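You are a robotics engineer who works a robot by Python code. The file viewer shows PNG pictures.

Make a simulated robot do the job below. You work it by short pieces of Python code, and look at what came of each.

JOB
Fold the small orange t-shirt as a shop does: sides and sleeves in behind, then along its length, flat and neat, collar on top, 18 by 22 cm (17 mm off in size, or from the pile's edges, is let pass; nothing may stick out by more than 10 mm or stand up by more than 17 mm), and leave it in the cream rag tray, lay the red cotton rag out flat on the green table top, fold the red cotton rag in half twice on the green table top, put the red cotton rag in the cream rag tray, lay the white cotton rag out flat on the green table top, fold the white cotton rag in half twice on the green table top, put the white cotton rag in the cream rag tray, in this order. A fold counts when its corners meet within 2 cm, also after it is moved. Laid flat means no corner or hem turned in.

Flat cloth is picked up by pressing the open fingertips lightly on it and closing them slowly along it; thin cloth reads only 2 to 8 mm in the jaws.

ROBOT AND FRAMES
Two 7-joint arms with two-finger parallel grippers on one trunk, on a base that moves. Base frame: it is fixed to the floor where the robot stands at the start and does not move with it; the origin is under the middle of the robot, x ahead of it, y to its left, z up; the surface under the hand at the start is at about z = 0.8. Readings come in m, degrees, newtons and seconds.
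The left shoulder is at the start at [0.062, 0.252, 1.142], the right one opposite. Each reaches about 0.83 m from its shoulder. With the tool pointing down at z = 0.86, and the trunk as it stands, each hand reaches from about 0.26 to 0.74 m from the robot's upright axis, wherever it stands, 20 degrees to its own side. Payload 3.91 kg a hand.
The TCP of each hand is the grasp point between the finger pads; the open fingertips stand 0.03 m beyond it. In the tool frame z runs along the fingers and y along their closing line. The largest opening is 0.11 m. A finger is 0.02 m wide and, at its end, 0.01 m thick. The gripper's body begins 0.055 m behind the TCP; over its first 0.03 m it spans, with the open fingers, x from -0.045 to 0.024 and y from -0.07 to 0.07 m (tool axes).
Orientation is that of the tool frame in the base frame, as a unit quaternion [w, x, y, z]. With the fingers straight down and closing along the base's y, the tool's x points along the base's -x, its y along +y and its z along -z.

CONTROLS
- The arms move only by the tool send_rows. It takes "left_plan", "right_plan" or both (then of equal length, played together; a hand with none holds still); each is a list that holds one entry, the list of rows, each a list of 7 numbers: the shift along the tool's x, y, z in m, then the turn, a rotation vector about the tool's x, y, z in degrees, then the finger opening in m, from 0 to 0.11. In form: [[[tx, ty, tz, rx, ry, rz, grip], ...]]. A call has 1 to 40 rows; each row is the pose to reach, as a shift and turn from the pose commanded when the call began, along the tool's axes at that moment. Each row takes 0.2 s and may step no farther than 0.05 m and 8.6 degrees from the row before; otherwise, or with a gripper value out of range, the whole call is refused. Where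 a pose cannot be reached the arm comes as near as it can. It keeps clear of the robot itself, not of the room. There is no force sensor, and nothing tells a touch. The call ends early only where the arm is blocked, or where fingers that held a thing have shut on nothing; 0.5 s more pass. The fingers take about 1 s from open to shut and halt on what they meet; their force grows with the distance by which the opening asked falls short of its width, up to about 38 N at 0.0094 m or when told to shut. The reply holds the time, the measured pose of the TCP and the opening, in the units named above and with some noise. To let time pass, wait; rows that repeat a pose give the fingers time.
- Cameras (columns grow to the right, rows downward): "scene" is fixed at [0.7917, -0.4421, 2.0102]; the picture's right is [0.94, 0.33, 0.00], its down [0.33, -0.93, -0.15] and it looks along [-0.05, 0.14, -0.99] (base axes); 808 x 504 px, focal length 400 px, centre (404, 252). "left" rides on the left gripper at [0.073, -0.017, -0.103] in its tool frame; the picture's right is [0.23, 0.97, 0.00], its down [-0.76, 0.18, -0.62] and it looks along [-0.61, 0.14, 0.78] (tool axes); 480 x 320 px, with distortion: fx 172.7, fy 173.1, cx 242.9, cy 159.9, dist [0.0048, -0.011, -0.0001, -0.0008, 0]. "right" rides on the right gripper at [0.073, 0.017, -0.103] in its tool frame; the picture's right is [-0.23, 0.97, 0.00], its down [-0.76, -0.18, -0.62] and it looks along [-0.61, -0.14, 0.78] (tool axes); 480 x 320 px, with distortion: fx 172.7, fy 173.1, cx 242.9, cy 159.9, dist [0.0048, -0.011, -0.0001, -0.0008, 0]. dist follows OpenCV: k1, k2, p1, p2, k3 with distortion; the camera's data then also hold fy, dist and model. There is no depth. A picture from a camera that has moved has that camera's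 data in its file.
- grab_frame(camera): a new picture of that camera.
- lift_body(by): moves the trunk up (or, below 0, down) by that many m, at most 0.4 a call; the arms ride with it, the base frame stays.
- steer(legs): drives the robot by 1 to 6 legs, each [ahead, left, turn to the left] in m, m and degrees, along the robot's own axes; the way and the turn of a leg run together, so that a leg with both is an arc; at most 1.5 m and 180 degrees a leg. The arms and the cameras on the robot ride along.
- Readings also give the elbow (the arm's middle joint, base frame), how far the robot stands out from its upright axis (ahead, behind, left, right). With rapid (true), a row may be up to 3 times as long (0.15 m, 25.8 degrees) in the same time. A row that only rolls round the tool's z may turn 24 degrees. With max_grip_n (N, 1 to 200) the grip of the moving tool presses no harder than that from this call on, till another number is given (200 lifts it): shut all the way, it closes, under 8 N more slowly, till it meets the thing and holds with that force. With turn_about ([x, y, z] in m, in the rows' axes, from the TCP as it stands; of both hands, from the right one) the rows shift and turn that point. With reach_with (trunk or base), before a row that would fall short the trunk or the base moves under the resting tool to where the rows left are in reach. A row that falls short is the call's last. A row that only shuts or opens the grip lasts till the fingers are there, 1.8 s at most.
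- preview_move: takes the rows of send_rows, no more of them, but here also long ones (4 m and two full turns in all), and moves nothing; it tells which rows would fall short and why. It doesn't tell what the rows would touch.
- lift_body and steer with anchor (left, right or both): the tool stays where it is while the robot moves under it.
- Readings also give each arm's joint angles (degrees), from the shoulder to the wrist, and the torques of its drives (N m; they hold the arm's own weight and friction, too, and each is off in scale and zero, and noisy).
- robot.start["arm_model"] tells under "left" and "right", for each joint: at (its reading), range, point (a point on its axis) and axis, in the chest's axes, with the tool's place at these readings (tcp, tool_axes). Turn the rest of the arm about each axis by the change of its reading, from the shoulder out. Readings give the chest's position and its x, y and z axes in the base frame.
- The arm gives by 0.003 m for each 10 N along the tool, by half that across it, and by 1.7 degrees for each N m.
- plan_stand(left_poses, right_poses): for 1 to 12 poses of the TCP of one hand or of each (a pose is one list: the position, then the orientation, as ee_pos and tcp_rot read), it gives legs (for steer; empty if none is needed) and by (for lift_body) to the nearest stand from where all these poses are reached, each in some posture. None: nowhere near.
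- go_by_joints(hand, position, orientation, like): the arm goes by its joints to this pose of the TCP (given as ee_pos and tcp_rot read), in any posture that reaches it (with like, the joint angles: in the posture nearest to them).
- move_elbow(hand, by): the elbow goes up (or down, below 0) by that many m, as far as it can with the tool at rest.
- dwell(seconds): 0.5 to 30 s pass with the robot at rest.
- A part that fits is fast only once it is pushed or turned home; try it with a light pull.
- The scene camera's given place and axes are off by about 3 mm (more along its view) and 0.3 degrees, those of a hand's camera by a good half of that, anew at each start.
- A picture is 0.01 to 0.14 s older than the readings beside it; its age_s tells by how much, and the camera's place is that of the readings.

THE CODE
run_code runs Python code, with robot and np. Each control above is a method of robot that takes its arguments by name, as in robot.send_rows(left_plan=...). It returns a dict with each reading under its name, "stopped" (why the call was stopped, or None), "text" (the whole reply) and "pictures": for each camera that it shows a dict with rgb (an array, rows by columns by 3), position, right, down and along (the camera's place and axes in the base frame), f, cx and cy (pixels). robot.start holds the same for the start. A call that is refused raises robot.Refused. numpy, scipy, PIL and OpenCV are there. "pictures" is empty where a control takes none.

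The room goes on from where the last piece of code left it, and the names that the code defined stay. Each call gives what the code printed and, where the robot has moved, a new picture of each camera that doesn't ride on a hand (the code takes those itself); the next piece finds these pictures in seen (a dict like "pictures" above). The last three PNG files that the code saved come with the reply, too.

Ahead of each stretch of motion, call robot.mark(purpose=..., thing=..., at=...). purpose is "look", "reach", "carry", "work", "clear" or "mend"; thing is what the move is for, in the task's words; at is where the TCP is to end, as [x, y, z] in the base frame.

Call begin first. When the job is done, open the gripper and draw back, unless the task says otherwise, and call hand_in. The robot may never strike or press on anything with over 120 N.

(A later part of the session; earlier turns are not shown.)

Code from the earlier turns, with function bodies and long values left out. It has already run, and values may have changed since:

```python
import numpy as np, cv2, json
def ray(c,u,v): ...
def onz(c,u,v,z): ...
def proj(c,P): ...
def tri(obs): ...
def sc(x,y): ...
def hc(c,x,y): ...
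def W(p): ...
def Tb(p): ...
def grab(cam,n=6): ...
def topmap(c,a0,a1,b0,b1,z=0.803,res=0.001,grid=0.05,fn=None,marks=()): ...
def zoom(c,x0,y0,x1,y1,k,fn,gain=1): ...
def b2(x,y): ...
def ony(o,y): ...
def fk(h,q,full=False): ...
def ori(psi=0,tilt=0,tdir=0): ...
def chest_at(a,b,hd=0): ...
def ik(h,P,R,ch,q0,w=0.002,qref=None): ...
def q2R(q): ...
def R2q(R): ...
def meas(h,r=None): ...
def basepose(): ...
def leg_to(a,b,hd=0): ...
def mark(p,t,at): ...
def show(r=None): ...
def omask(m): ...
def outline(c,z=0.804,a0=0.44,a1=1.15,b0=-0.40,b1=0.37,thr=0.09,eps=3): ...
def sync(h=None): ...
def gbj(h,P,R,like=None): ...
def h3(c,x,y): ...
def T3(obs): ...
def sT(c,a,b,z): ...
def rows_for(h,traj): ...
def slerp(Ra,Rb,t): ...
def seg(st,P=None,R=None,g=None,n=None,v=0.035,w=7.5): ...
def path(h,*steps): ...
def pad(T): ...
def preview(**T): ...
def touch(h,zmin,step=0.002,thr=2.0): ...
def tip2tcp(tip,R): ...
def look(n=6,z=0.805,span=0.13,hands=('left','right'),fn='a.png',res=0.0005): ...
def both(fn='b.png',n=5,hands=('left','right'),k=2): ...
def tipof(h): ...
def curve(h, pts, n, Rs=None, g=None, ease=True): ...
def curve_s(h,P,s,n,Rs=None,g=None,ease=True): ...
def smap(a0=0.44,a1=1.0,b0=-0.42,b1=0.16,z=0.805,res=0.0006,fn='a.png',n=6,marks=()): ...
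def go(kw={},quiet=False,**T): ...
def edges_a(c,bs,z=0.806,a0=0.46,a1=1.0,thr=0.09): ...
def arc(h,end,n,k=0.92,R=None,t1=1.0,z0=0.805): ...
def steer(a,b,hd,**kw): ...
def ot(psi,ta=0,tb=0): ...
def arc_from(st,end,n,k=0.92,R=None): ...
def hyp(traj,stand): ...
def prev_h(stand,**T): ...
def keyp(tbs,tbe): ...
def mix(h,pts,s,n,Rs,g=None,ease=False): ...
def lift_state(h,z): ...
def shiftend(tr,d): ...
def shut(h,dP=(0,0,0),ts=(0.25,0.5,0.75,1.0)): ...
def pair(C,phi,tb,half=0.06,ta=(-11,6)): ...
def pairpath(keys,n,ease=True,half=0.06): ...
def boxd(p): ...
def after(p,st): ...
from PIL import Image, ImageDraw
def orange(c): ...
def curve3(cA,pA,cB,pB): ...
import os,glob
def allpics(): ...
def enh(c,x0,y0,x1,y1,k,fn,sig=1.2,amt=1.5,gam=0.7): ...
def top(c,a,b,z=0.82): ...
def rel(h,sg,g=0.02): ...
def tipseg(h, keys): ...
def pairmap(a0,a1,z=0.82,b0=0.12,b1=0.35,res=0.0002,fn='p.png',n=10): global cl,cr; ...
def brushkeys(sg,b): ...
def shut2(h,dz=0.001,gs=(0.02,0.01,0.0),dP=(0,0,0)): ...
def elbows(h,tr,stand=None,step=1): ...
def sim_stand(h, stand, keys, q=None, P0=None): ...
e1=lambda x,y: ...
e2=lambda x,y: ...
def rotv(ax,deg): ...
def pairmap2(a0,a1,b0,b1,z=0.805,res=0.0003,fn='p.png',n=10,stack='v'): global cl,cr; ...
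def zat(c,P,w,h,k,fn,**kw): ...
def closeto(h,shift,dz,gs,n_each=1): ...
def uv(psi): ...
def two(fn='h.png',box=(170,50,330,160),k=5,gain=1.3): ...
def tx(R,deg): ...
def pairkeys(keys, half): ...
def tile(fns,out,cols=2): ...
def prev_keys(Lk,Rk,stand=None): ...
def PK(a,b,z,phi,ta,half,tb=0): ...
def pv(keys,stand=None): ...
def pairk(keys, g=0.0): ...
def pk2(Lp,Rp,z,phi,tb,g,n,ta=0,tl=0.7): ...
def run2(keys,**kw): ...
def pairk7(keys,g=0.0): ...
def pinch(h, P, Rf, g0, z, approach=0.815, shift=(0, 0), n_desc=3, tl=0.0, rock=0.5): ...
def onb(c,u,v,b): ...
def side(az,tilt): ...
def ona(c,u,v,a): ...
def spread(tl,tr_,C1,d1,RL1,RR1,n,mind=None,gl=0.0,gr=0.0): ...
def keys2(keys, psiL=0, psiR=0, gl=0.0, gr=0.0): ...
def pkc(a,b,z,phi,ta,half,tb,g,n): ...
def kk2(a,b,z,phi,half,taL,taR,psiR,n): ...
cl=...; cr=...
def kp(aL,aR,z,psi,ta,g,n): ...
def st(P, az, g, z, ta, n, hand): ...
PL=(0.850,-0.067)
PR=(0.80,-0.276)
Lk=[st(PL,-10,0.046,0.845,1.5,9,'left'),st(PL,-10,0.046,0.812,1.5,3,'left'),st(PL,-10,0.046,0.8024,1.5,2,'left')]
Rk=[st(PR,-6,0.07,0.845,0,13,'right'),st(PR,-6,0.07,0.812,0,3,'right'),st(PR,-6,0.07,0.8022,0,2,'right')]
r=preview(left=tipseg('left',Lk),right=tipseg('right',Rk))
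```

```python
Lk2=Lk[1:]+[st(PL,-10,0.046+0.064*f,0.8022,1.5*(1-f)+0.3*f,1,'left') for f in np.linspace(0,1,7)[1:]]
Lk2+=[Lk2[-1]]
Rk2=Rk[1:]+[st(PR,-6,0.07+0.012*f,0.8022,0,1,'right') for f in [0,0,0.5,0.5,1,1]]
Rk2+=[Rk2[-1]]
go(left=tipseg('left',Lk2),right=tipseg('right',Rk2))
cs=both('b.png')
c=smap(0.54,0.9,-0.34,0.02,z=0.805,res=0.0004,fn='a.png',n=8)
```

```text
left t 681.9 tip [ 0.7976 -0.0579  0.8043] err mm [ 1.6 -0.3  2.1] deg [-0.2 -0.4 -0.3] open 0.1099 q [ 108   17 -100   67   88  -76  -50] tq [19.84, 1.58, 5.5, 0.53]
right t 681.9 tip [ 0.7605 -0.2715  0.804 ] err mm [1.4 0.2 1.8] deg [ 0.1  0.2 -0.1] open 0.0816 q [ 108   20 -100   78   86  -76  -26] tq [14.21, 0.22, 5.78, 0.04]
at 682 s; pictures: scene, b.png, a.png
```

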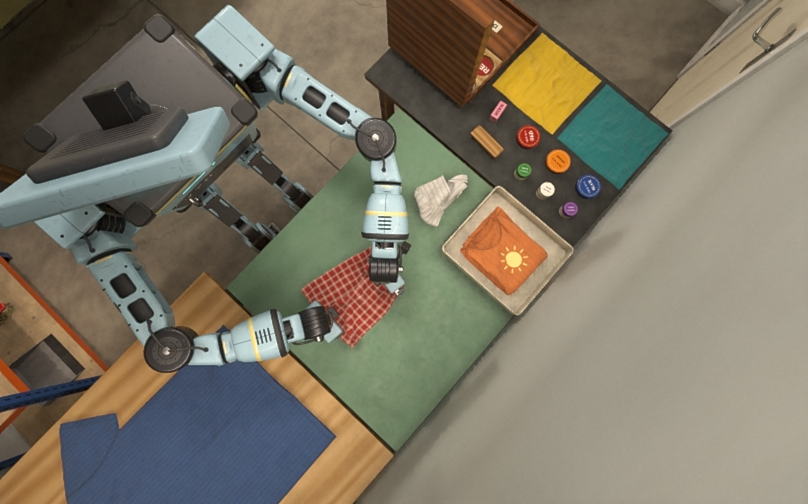

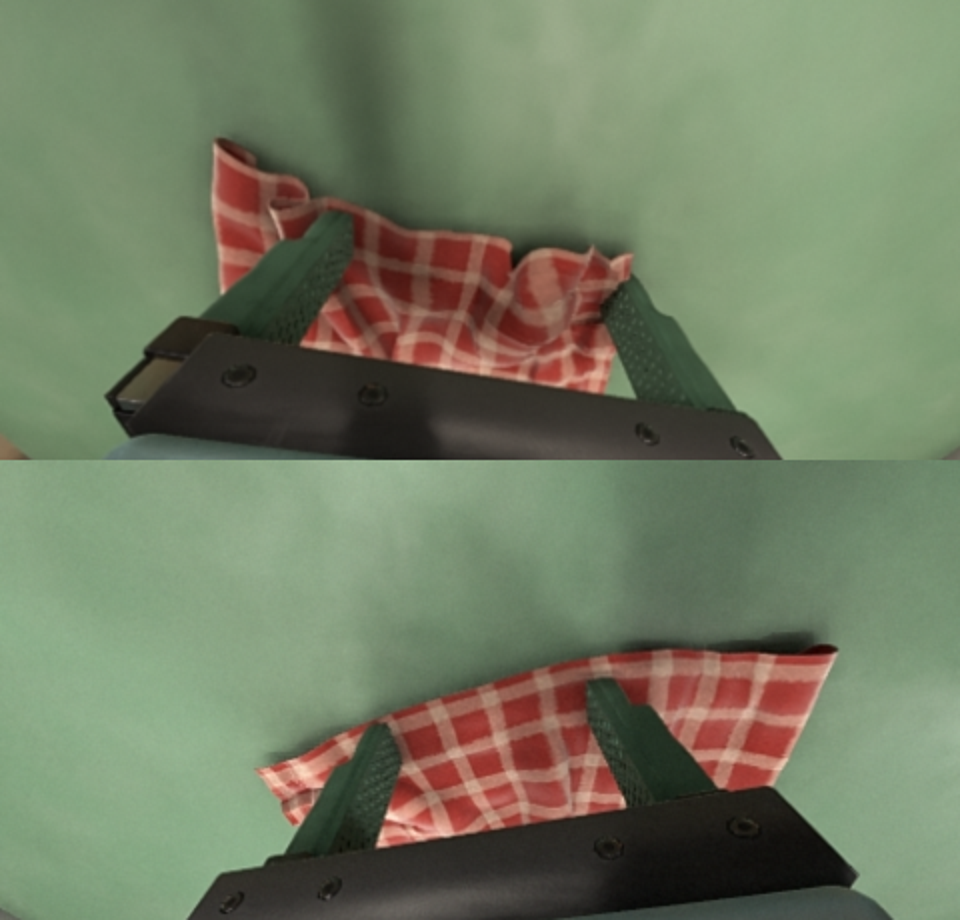

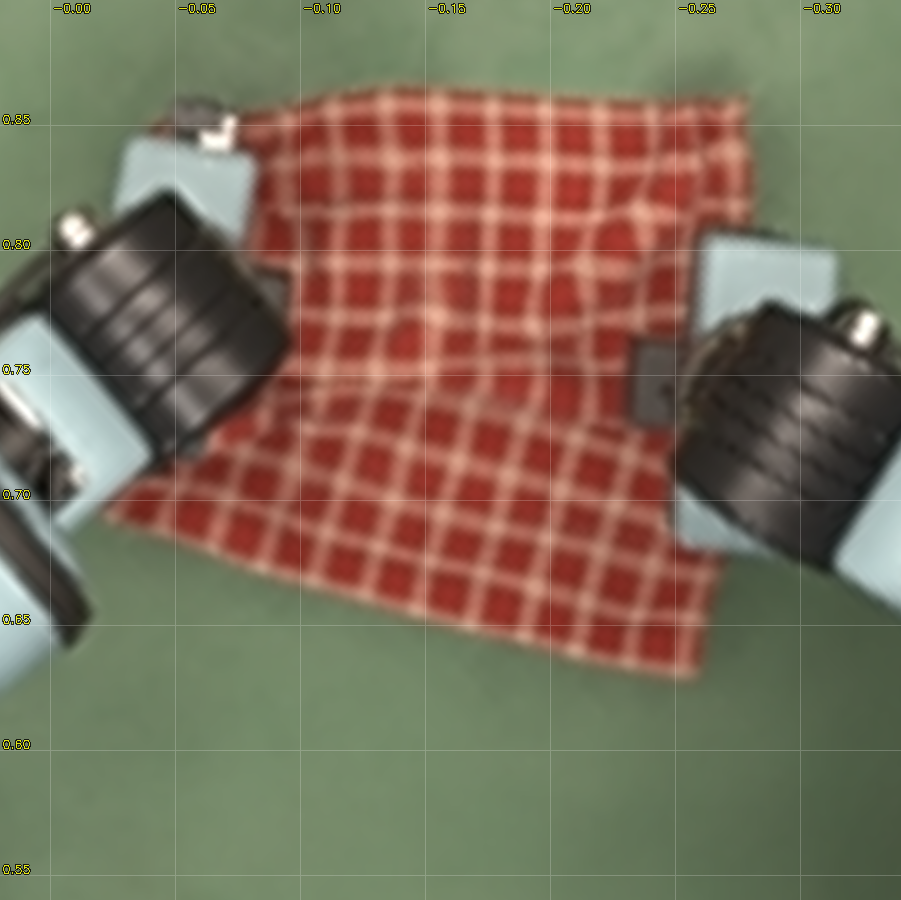

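```python
mark('mend','red cotton rag',(0.848,-0.17,0.832))
Lk=[st(PL,-10,0.11,0.835,0.3,2,'left'),((0.83,-0.07,0.858),tx(ot(-50,0,0),0.7),0.06,6),((0.845,-0.078,0.848),tx(ot(0,0,0),0.7),0.034,6)]
Rk=[st(PR,-6,0.082,0.835,0,2,'right'),((0.81,-0.265,0.858),ot(42,0,0),0.05,6),((0.85,-0.258,0.848),ot(0,0,0),0.034,6)]
L=tipseg('left',Lk);R=tipseg('right',Rk)
r=preview(left=L,right=R)
if 'every row' in r['text']:
    go(left=L,right=R)
    cl=grab('left',10); cr=grab('right',10)
    topmap(cl,0.76,0.89,-0.15,-0.02,0.805,0.0002,0.01,'l.png'); topmap(cr,0.76,0.89,-0.32,-0.19,0.805,0.0002,0.01,'r.png')
    Image.fromarray(np.hstack([np.array(Image.open('l.png')),np.array(Image.open('r.png'))])).save('p.png'); os.remove('r.png')
    f=zat(cl,(0.835,-0.07,0.806),150,110,7,'l.png')
```

```text
every row is in reach
left t 685.2 tip [ 0.8455 -0.0789  0.8476] err mm [ 0.6 -1.  -0.4] deg [0.2 0.  0.1] open 0.0338 q [111   7 -98  47  93 -80  40] tq [23.68, 1.1, 5.6, 0.03]
right t 685.2 tip [ 0.851  -0.2582  0.8481] err mm [ 1.  -0.3  0.1] deg [ 0.2  0.  -0.2] open 0.0336 q [110   5 -96  43  91 -82  38] tq [17.53, -0.71, 5.41, -0.87]
l.png 179 50 7
at 685 s; pictures: scene, p.png, l.png
```

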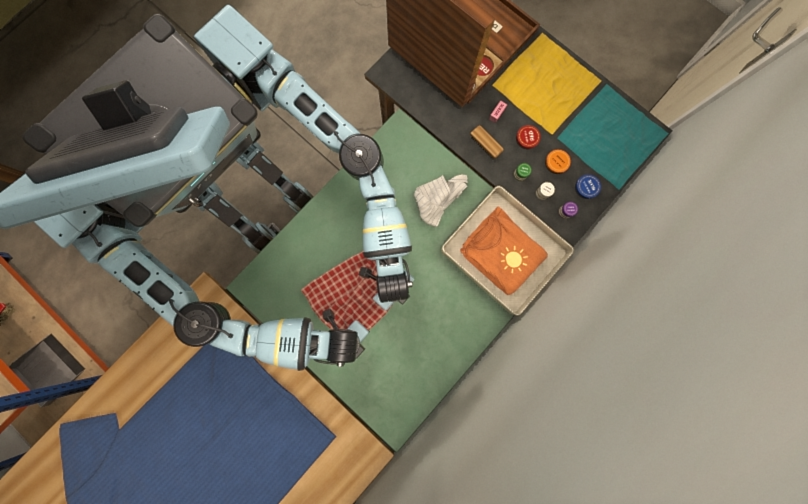

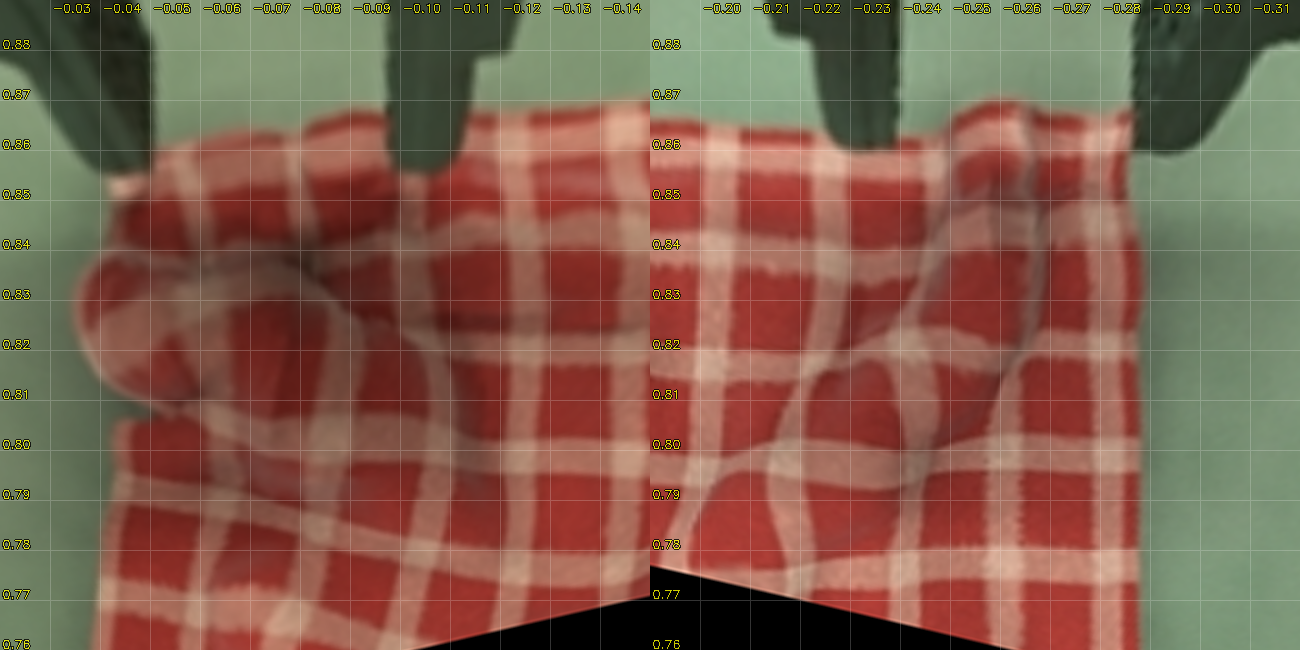

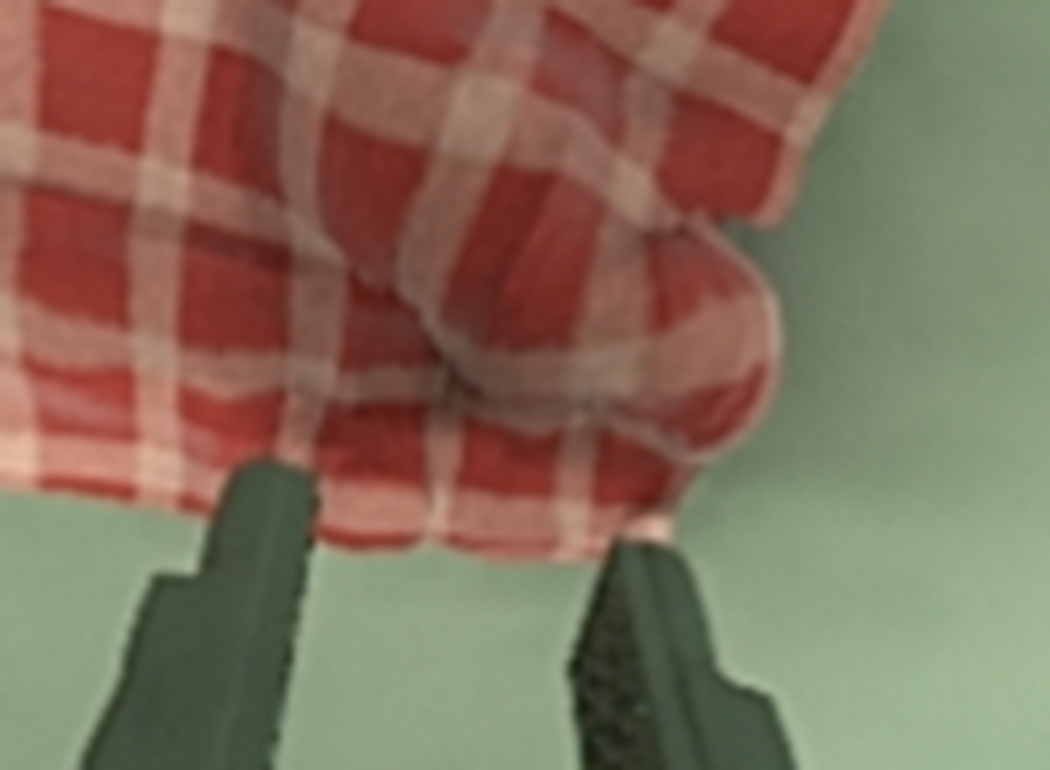

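```python
RLd=tx(ot(5,0,0),0.7); RRd=ot(0,0,0)
L=pinch('left',(0.853,-0.070),RLd,0.034,0.802,approach=0.82,shift=(0,-0.010),n_desc=3)
R=pinch('right',(0.853,-0.259),RRd,0.034,0.802,approach=0.82,shift=(0,0.010),n_desc=3)
go(left=L,right=R)
hb=-0.1645; hh=0.0855
L,R=keys2([(0.852,hb,0.825,0,3,hh,2),(0.84,hb,0.87,0,5,0.0865,2)]); go(left=L,right=R)
cs=both('b.png')
```

```text
left t 688.0 tip [ 0.8539 -0.0803  0.8037] err mm [ 0.8 -0.4  1.7] deg [ 0.1 -0.2 -0.3] open 0.0019 q [105  -1 -96  28  93 -80  34] tq [21.25, 0.59, 2.95, 0.32]
right t 688.0 tip [ 0.8539 -0.249   0.8035] err mm [ 0.9 -0.1  1.5] deg [ 0.1 -0.1  0. ] open 0.0022 q [105  -4 -94  23  90 -81  28] tq [16.18, -0.69, 2.92, -0.66]
left t 689.3 tip [ 0.84   -0.0797  0.8708] err mm [ 0.1 -1.5  0.8] deg [-0.3  0.  -0.1] open 0.0019 q [114  12 -99  60  90 -78  48] tq [23.02, 2.54, 6.0, -1.12]
right t 689.3 tip [ 0.84   -0.2504  0.8697] err mm [ 0.1  0.5 -0.3] deg [0.3 0.1 0.2] open 0.0022 q [113  11 -98  58  89 -78  48] tq [18.04, 1.7, 6.03, -1.88]
at 689 s; pictures: scene, b.png
```

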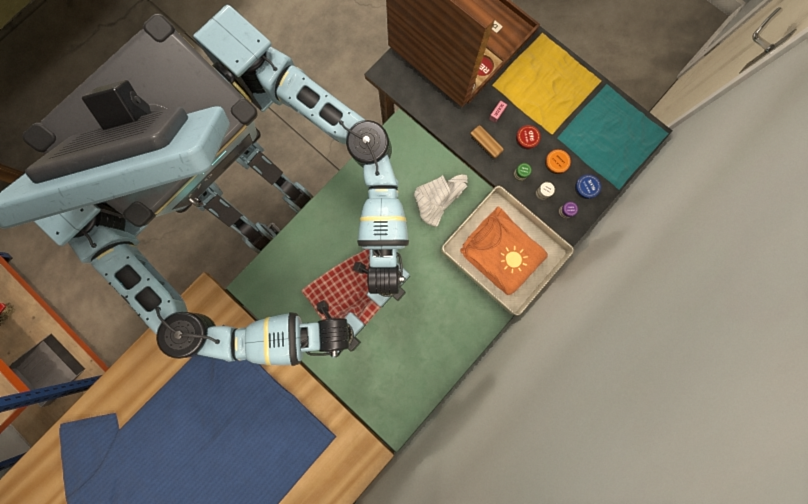

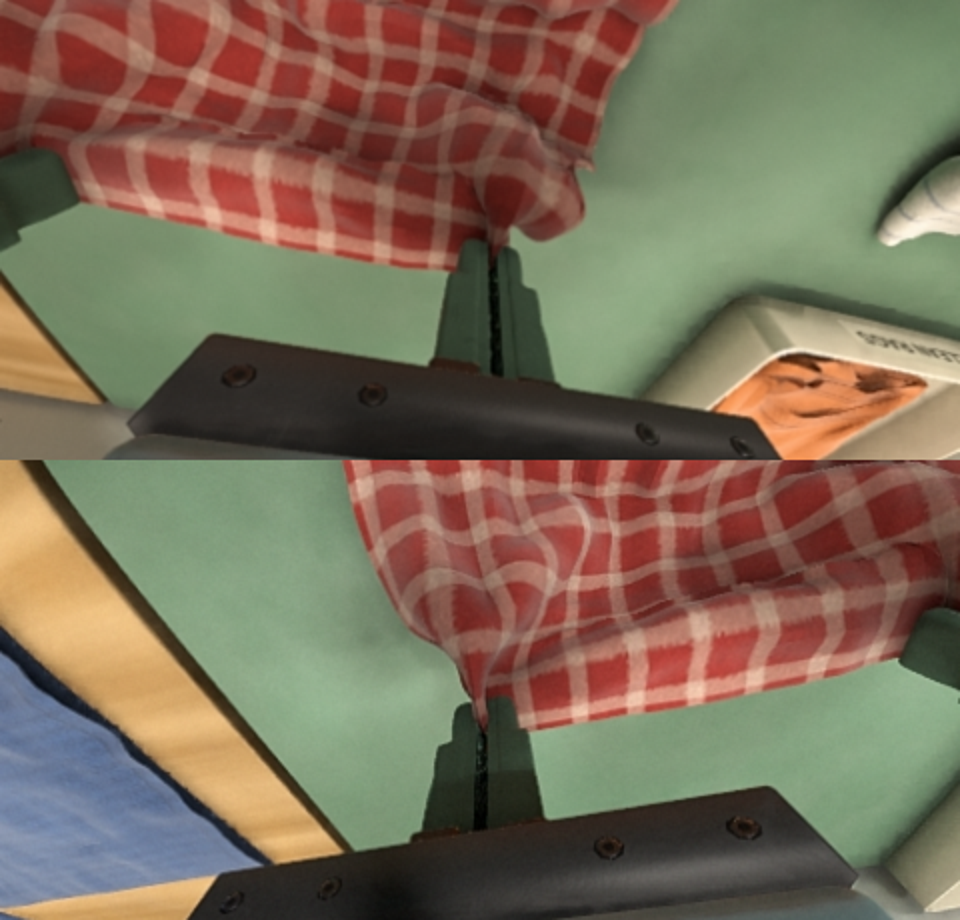

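```python
hh=0.085
L,R=keys2([(0.81,hb,0.95,0,12,hh,3),(0.79,hb,1.04,0,22,hh,3),(0.80,hb,1.09,0,30,hh,3)])
r=preview(left=L,right=R)
if 'every row' in r['text']:
    go(left=L,right=R)
    c=smap(0.66,0.92,-0.34,0.02,z=0.845,res=0.0004,fn='a.png',n=10)
    cl=grab('left',8); cr=grab('right',8)
    Image.fromarray(np.vstack([cl['rgb'][:170],cr['rgb'][:170]])).resize((1200,850),Image.BICUBIC).save('b.png')
```

```text
every row is in reach
left t 691.6 tip [ 0.8009 -0.079   1.0898] err mm [ 1.   0.5 -0.2] deg [-0.1  0.2 -0.1] open 0.0019 q [136  25 -95  95  81 -82  70] tq [19.88, 1.16, 7.55, -2.5]
right t 691.6 tip [ 0.8006 -0.2491  1.0897] err mm [ 0.5  0.3 -0.4] deg [ 0.1 -0.1  0.1] open 0.0022 q [136  24 -94  94  80 -82  71] tq [14.96, 0.77, 7.51, -2.72]
at 693 s; pictures: scene, a.png, b.png
```

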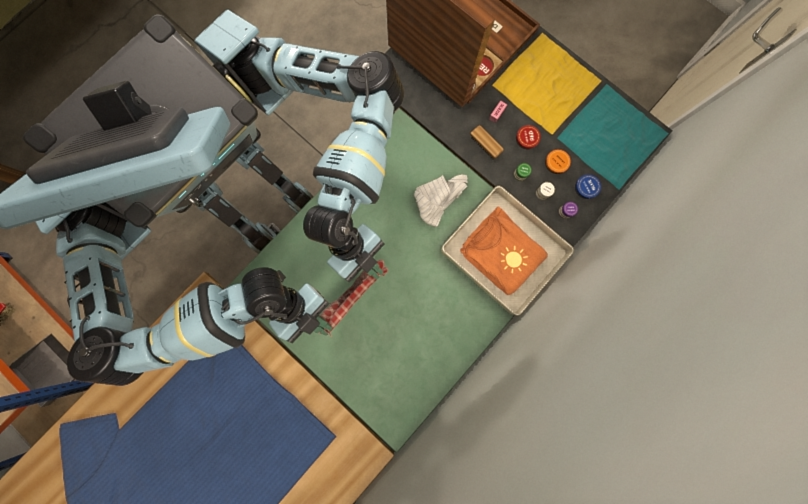

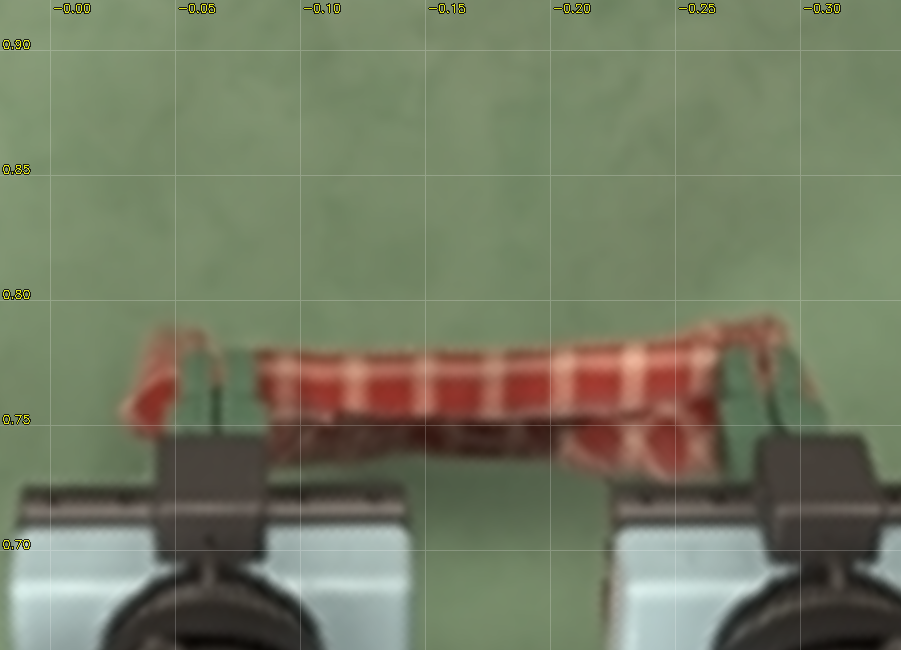

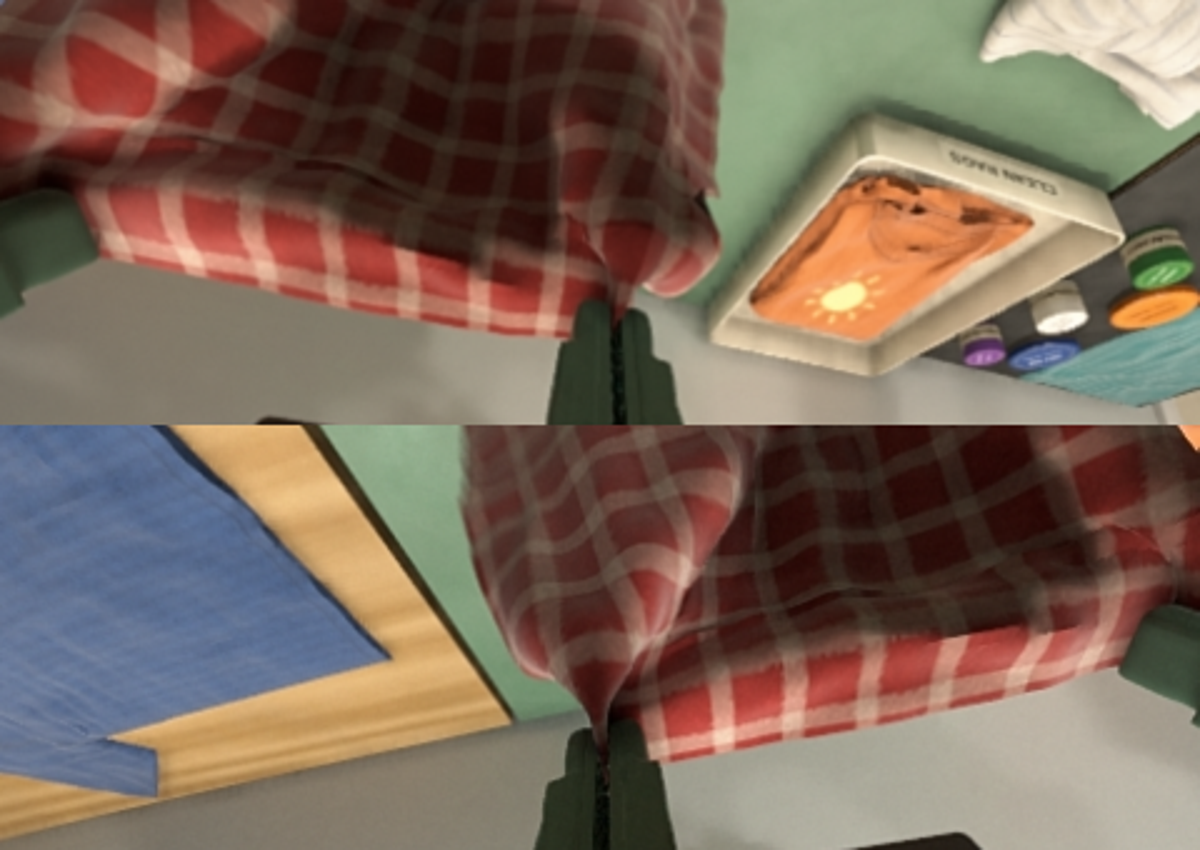

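```python
mark('work','red cotton rag',(0.65,hb,0.99))
L,R=keys2([(0.81,hb,1.062,0,28,hh,2),(0.775,hb,1.04,0,25,hh,2),(0.735,hb,1.02,0,22,hh,2),(0.695,hb,0.995,0,20,hh,2),(0.66,hb,0.965,0,20,hh,2)])
r=preview(left=L,right=R)
if 'every row' in r['text']:
    go(left=L,right=R)
    c=smap(0.56,0.86,-0.34,0.02,z=0.805,res=0.0004,fn='a.png',n=10)
    cl=grab('left',8); cr=grab('right',8)
    Image.fromarray(np.vstack([cl['rgb'][:170],cr['rgb'][:170]])).resize((1200,850),Image.BICUBIC).save('b.png')
```

```text
every row is in reach
left t 695.0 tip [ 0.6607 -0.0797  0.9652] err mm [ 0.8 -0.2  0.2] deg [-0.   0.1 -0.2] open 0.0019 q [ 129   30 -100  122   78  -82   93] tq [16.41, 1.45, 7.75, -1.13]
right t 695.0 tip [ 0.6609 -0.2498  0.9648] err mm [ 0.9 -0.4 -0.2] deg [ 0.2 -0.1  0.2] open 0.0022 q [128  29 -99 121  78 -83  94] tq [12.42, 0.63, 7.5, -1.55]
at 696 s; pictures: scene, a.png, b.png
```

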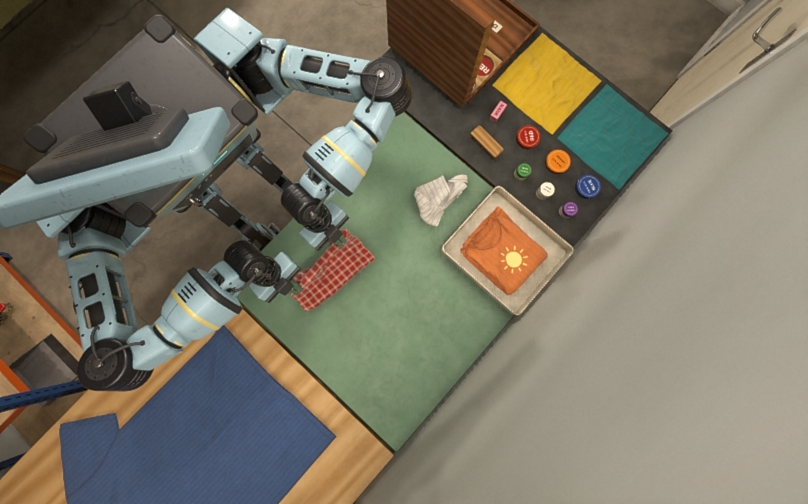

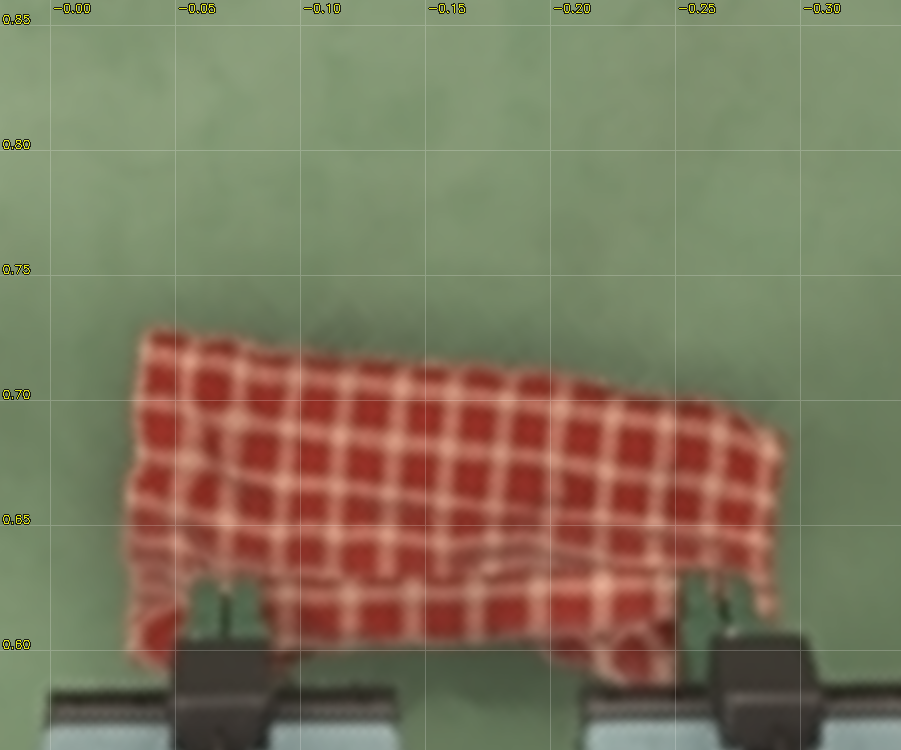

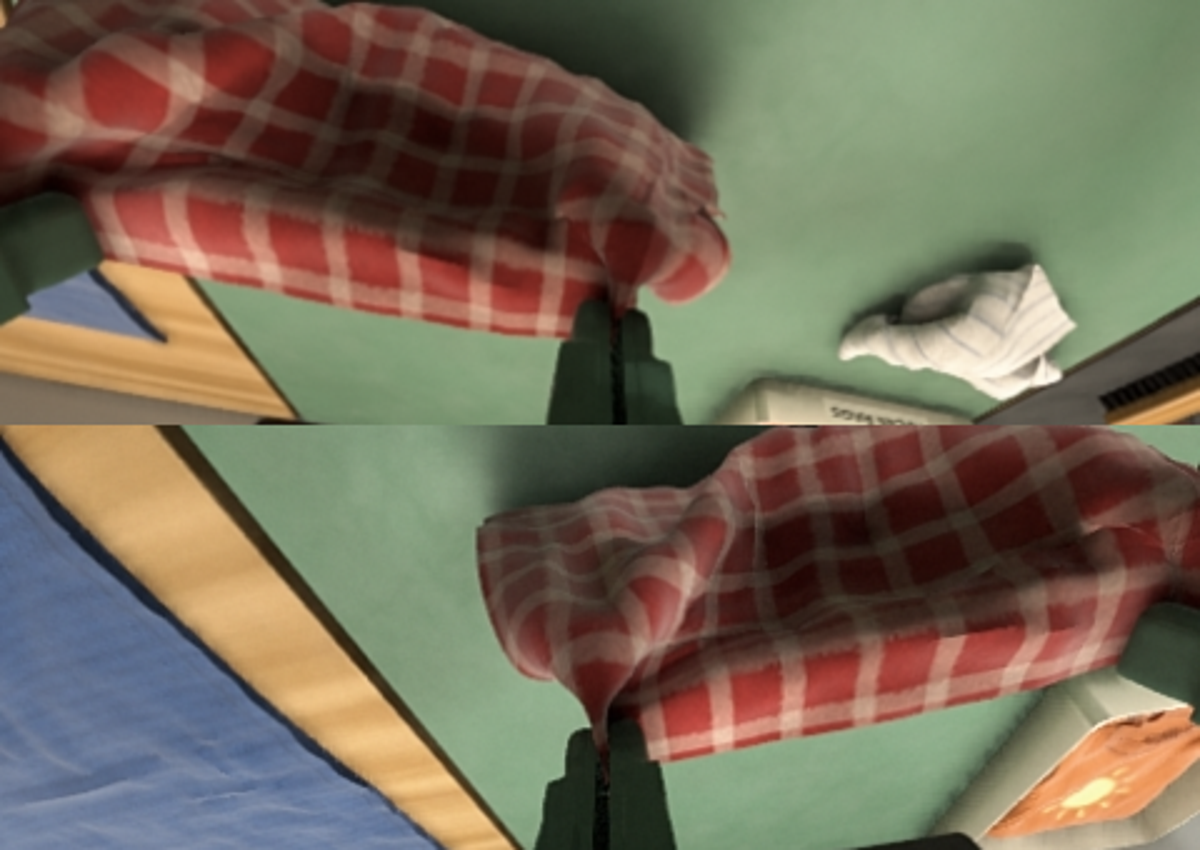

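```python
c=grab('scene',24)
f=zat(c,(0.68,-0.26,0.806),44,36,22,'l.png',amt=1.0)
f=zat(c,(0.70,-0.06,0.806),44,36,22,'r.png',amt=1.0)
```

```text
l.png 290 283 22
r.png 340 239 22
at 696 s; pictures: l.png, r.png
```

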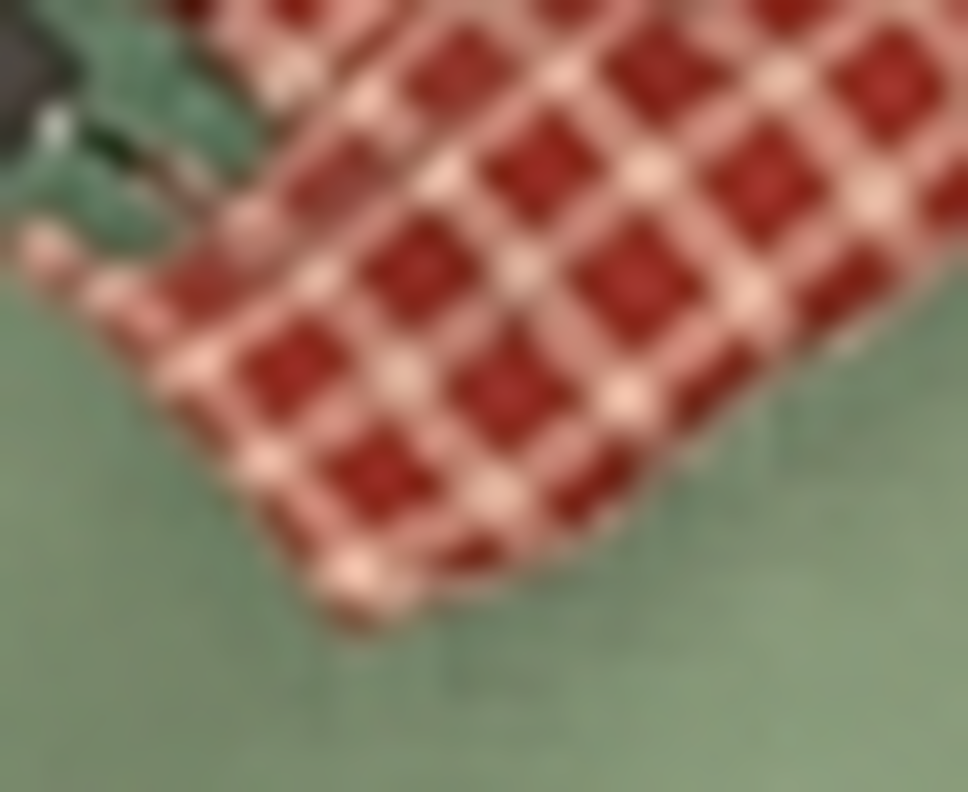

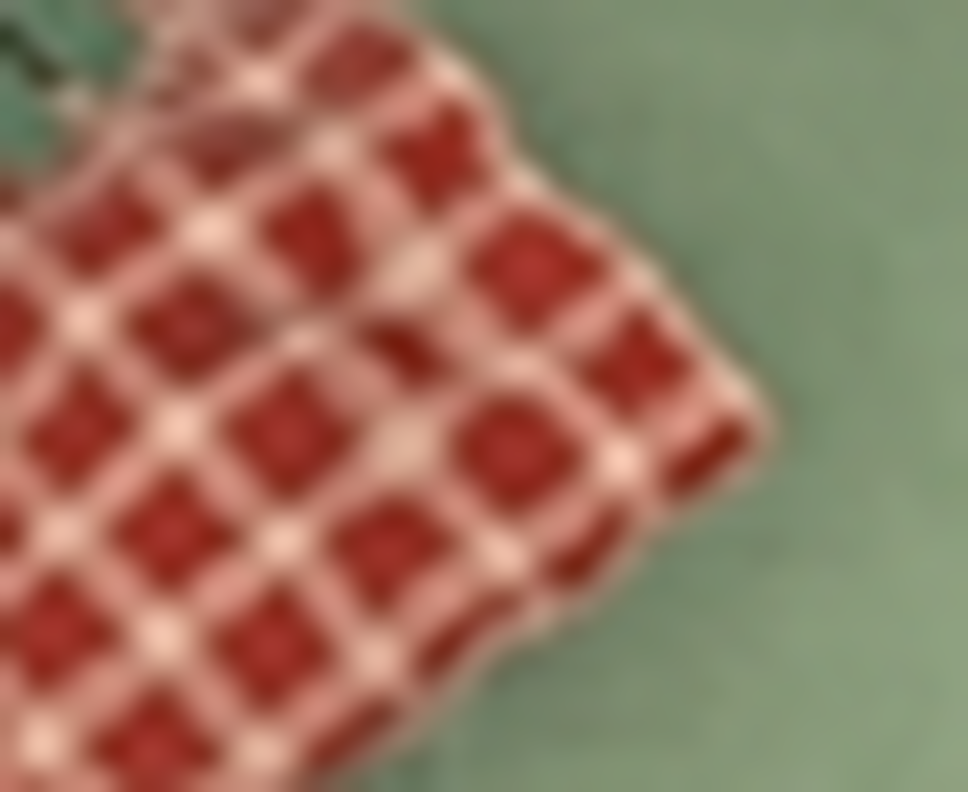

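```python
mark('work','red cotton rag',(0.712,-0.172,0.84))
L,R=keys2([(0.632,-0.168,0.935,-2,20,hh,2),(0.628,-0.166,0.915,-5,18,hh,2),(0.655,-0.168,0.89,-7,12,hh,2),(0.682,-0.171,0.855,-7,6,hh,2),(0.692,-0.172,0.84,-7,3,hh,2)])
r=preview(left=L,right=R)
if 'every row' in r['text']:
    go(left=L,right=R)
    c=smap(0.56,0.80,-0.34,0.02,z=0.805,res=0.0004,fn='a.png',n=10)
    cl=grab('left',8); cr=grab('right',8)
    Image.fromarray(np.vstack([cl['rgb'][:190],cr['rgb'][:190]])).resize((1200,950),Image.BICUBIC).save('b.png')
```

```text
every row is in reach
left t 698.1 tip [ 0.7026 -0.0881  0.8399] err mm [ 0.3 -0.3 -0.1] deg [-0.3 -0.  -0.1] open 0.0019 q [ 115   24 -105   97   85  -74   67] tq [19.54, 1.78, 7.89, 0.49]
right t 698.1 tip [ 0.6823 -0.2568  0.84  ] err mm [ 0.6 -0.5  0. ] deg [ 0.1 -0.1  0.1] open 0.0022 q [ 114   26 -103  102   82  -76   84] tq [14.45, 0.18, 7.1, -0.32]
at 698 s; pictures: scene, a.png, b.png
```

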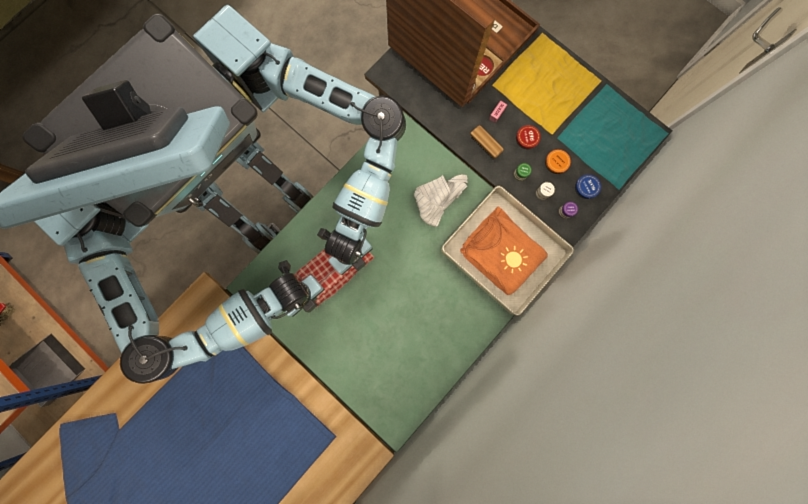

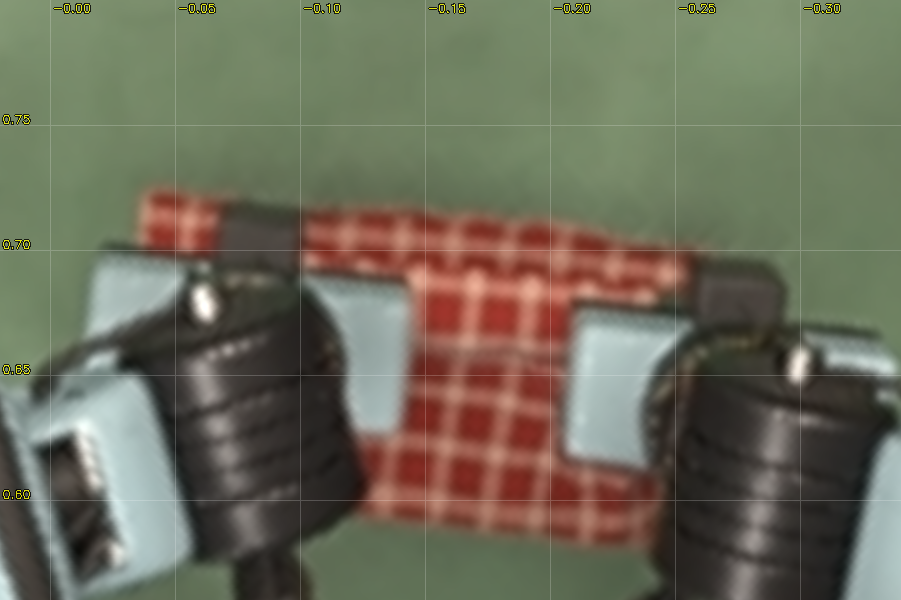

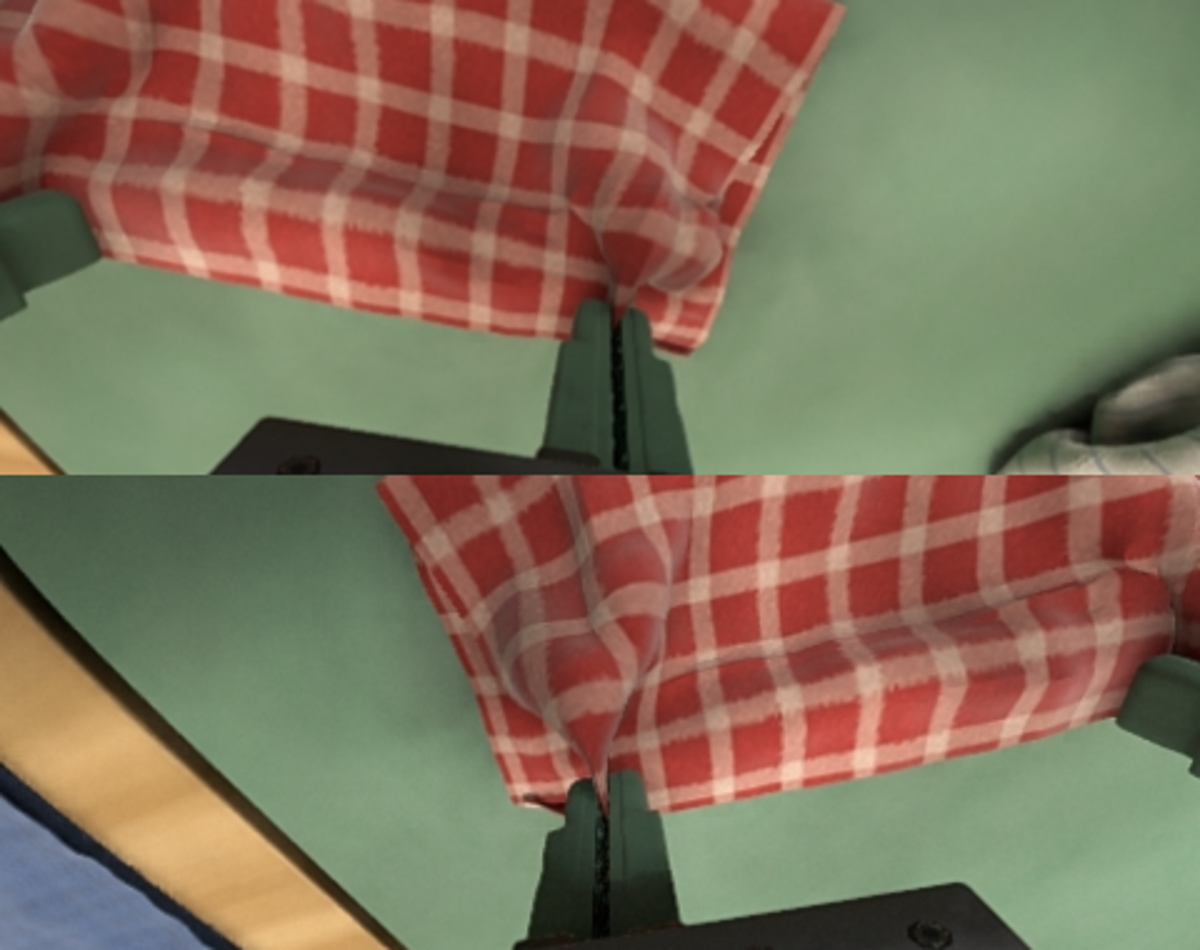

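```python
def k2(a,b,z,phi,half,g,n,ta=0):
    yy,ff=uv(phi); T=rotv(-yy,ta) if ta else np.eye(3); C=np.array([a,b,z])
    return (C+yy*half,tx(T@ori(phi),0.7),g,n),(C-yy*half,T@ori(phi),g,n)
cb=-0.1735
keys=[k2(0.704,-0.173,0.826,-8,hh,0,2,2),k2(0.7145,cb,0.811,-8,hh,0,2),k2(0.7135,cb,0.8038,-8,hh,0,2)]
for g in [0.012,0.020,0.028,0.036,0.044]:
    keys.append(k2(0.7135,cb,0.8038,-8,hh+g/2-0.001,g,1))
keys.append(keys[-1])
run2(keys)
keys=[k2(0.7135,cb,0.82,-8,hh+0.021,0.044,2),k2(0.7135,cb,0.85,-8,hh+0.021,0.044,2)]
mark('clear','red cotton rag',(0.7135,cb,0.88))
run2(keys)
pairmap2(0.60,0.76,-0.34,-0.01,z=0.807,res=0.0003)
```

```text
left t 700.7 tip [ 0.7293 -0.0691  0.8047] err mm [ 0.9 -0.5  0.9] deg [ 0.  -0.2 -0.2] open 0.0437 q [ 111   23 -104   87   87  -73   57] tq [19.08, 2.11, 6.79, 0.06]
right t 700.7 tip [ 0.6995 -0.2777  0.8044] err mm [0.7 0.6 0.6] deg [ 0.4 -0.2 -0.1] open 0.0437 q [ 111   27 -104   95   84  -73   78] tq [13.93, 1.24, 6.28, -0.03]
left t 702.0 tip [ 0.7287 -0.0684  0.8495] err mm [ 0.3  0.1 -0.5] deg [ 0.  -0.2 -0.2] open 0.0437 q [ 116   24 -103   90   90  -76   57] tq [20.46, 0.89, 8.29, -0.08]
right t 702.0 tip [ 0.6993 -0.2789  0.8491] err mm [ 0.5 -0.6 -0.9] deg [ 0.2 -0.1 -0.1] open 0.0437 q [ 115   28 -102   98   87  -78   78] tq [14.9, -0.2, 7.86, -0.63]
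cams [ 0.6536 -0.0734  0.9827] [ 0.6308 -0.2522  0.9821]
at 702 s; pictures: scene, p.png
```

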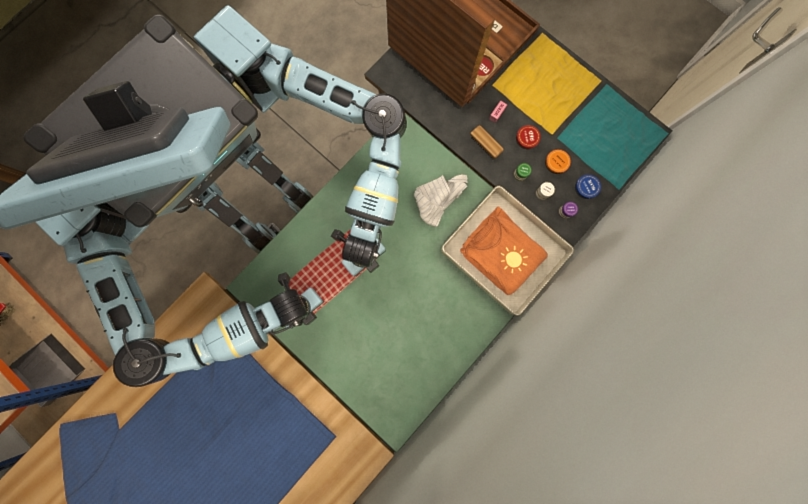

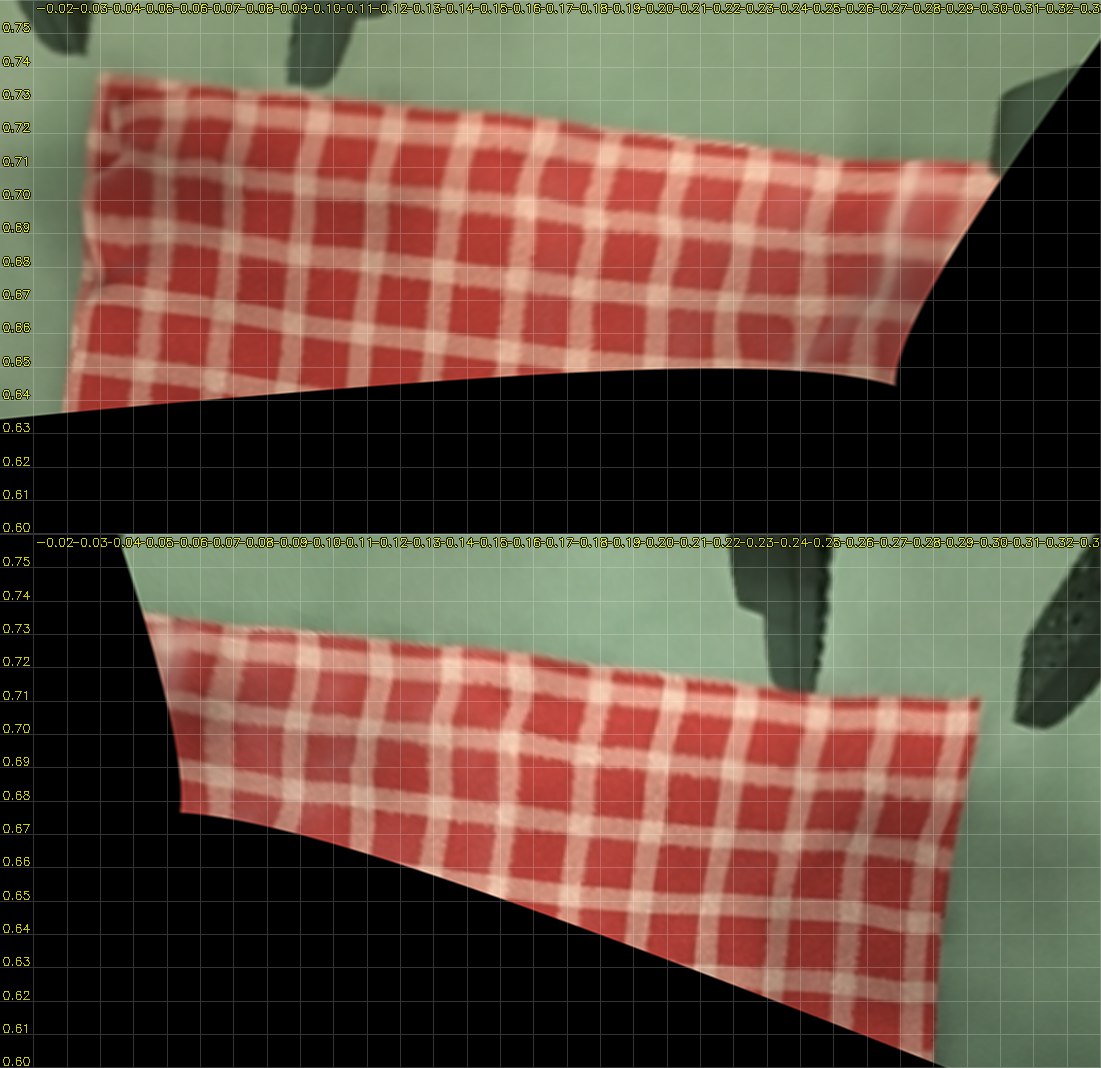

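```python
def tl(Lk,Rk): return tipseg('left',Lk),tipseg('right',Rk)
e=pkc(0.657,-0.165,0.845,-97,0,0.05,5,0.054,1)
Lk=[((0.725,-0.085,0.862),tx(ot(-70,0,-2),0.7),0.05,8),((0.714,-0.135,0.86),tx(ot(-135,-2,-2),0.7),0.054,8),(e[0][0],e[0][1],0.054,7)]
Rk=[((0.655,-0.255,0.862),ot(-8,2,1),0.05,8),((0.615,-0.20,0.86),ot(-7,4,1),0.054,8),(e[1][0],e[1][1],0.054,7)]
L,R=tl(Lk,Rk)
r=preview(left=L[:12],right=R[:12])
print(elbows('left',L,step=6)); print(elbows('right',R,step=6))
```

```text
every row is in reach
[([0.58, 0.19, 1.14], 0, [116, 24, -102, 90, 91, -77, 50]), ([0.58, 0.19, 1.14], 0, [117, 23, -101, 90, 92, -77, 4]), ([0.59, 0.16, 1.13], 0, [116, 18, -100, 87, 93, -79, -43]), ([0.59, 0.13, 1.13], 0, [114, 12, -99, 82, 93, -81, -88]), ([0.6, 0.1, 1.12], 0, [113, 7, -99, 77, 93, -83, -117])]
[([0.57, -0.55, 1.13], 0, [116, 29, -101, 100, 87, -78, 80]), ([0.57, -0.55, 1.14], 0, [117, 29, -101, 108, 85, -78, 88]), ([0.58, -0.53, 1.14], 0, [116, 24, -101, 112, 83, -79, 96]), ([0.59, -0.49, 1.13], 0, [116, 17, -102, 111, 81, -79, 103]), ([0.59, -0.46, 1.13], 0, [115, 12, -102, 108, 80, -80, 105])]
at 702 s; pictures: scene
```

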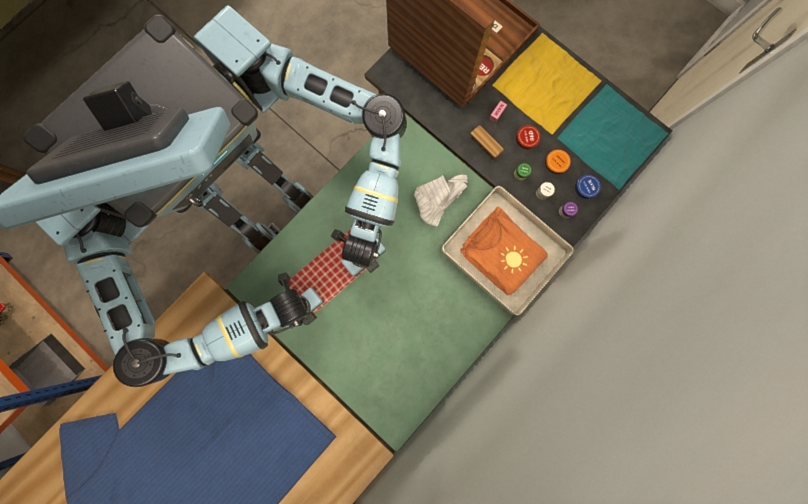

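```python
Rk=[((0.655,-0.258,0.862),ot(-8,2,1),0.05,8),((0.612,-0.215,0.86),ot(-7,4,1),0.054,8),(e[1][0],e[1][1],0.054,7)]
L,R=tl(Lk,Rk)
mark('reach','red cotton rag',(0.657,-0.165,0.833))
go(left=L[:16],right=R[:16],quiet=True); go(left=L[16:],right=R[16:])
pairmap2(0.56,0.76,-0.33,-0.0,z=0.807,res=0.0004)
f=zat(cl,(0.70,-0.29,0.806),64,48,12,'r.png')
f=zat(cl,(0.725,-0.045,0.806),64,48,12,'l.png')
```

```text
left t 707.6 tip [ 0.7076 -0.1709  0.8448] err mm [ 1.   0.2 -0.2] deg [-0.1 -0.1 -0.1] open 0.0528 q [ 112    8 -100   77   93  -82 -118] tq [20.51, 1.18, 7.79, 0.68]
right t 707.6 tip [ 0.6085 -0.1587  0.8445] err mm [ 1.2  0.1 -0.5] deg [ 0.3  0.  -0.2] open 0.0526 q [ 114   12 -103  107   79  -79  104] tq [13.44, 0.59, 7.89, 0.21]
cams [ 0.792  -0.1661  0.9715] [ 0.5281 -0.132   0.9707]
r.png 318 103 12
l.png 78 53 12
at 708 s; pictures: scene, p.png, r.png, l.png
```

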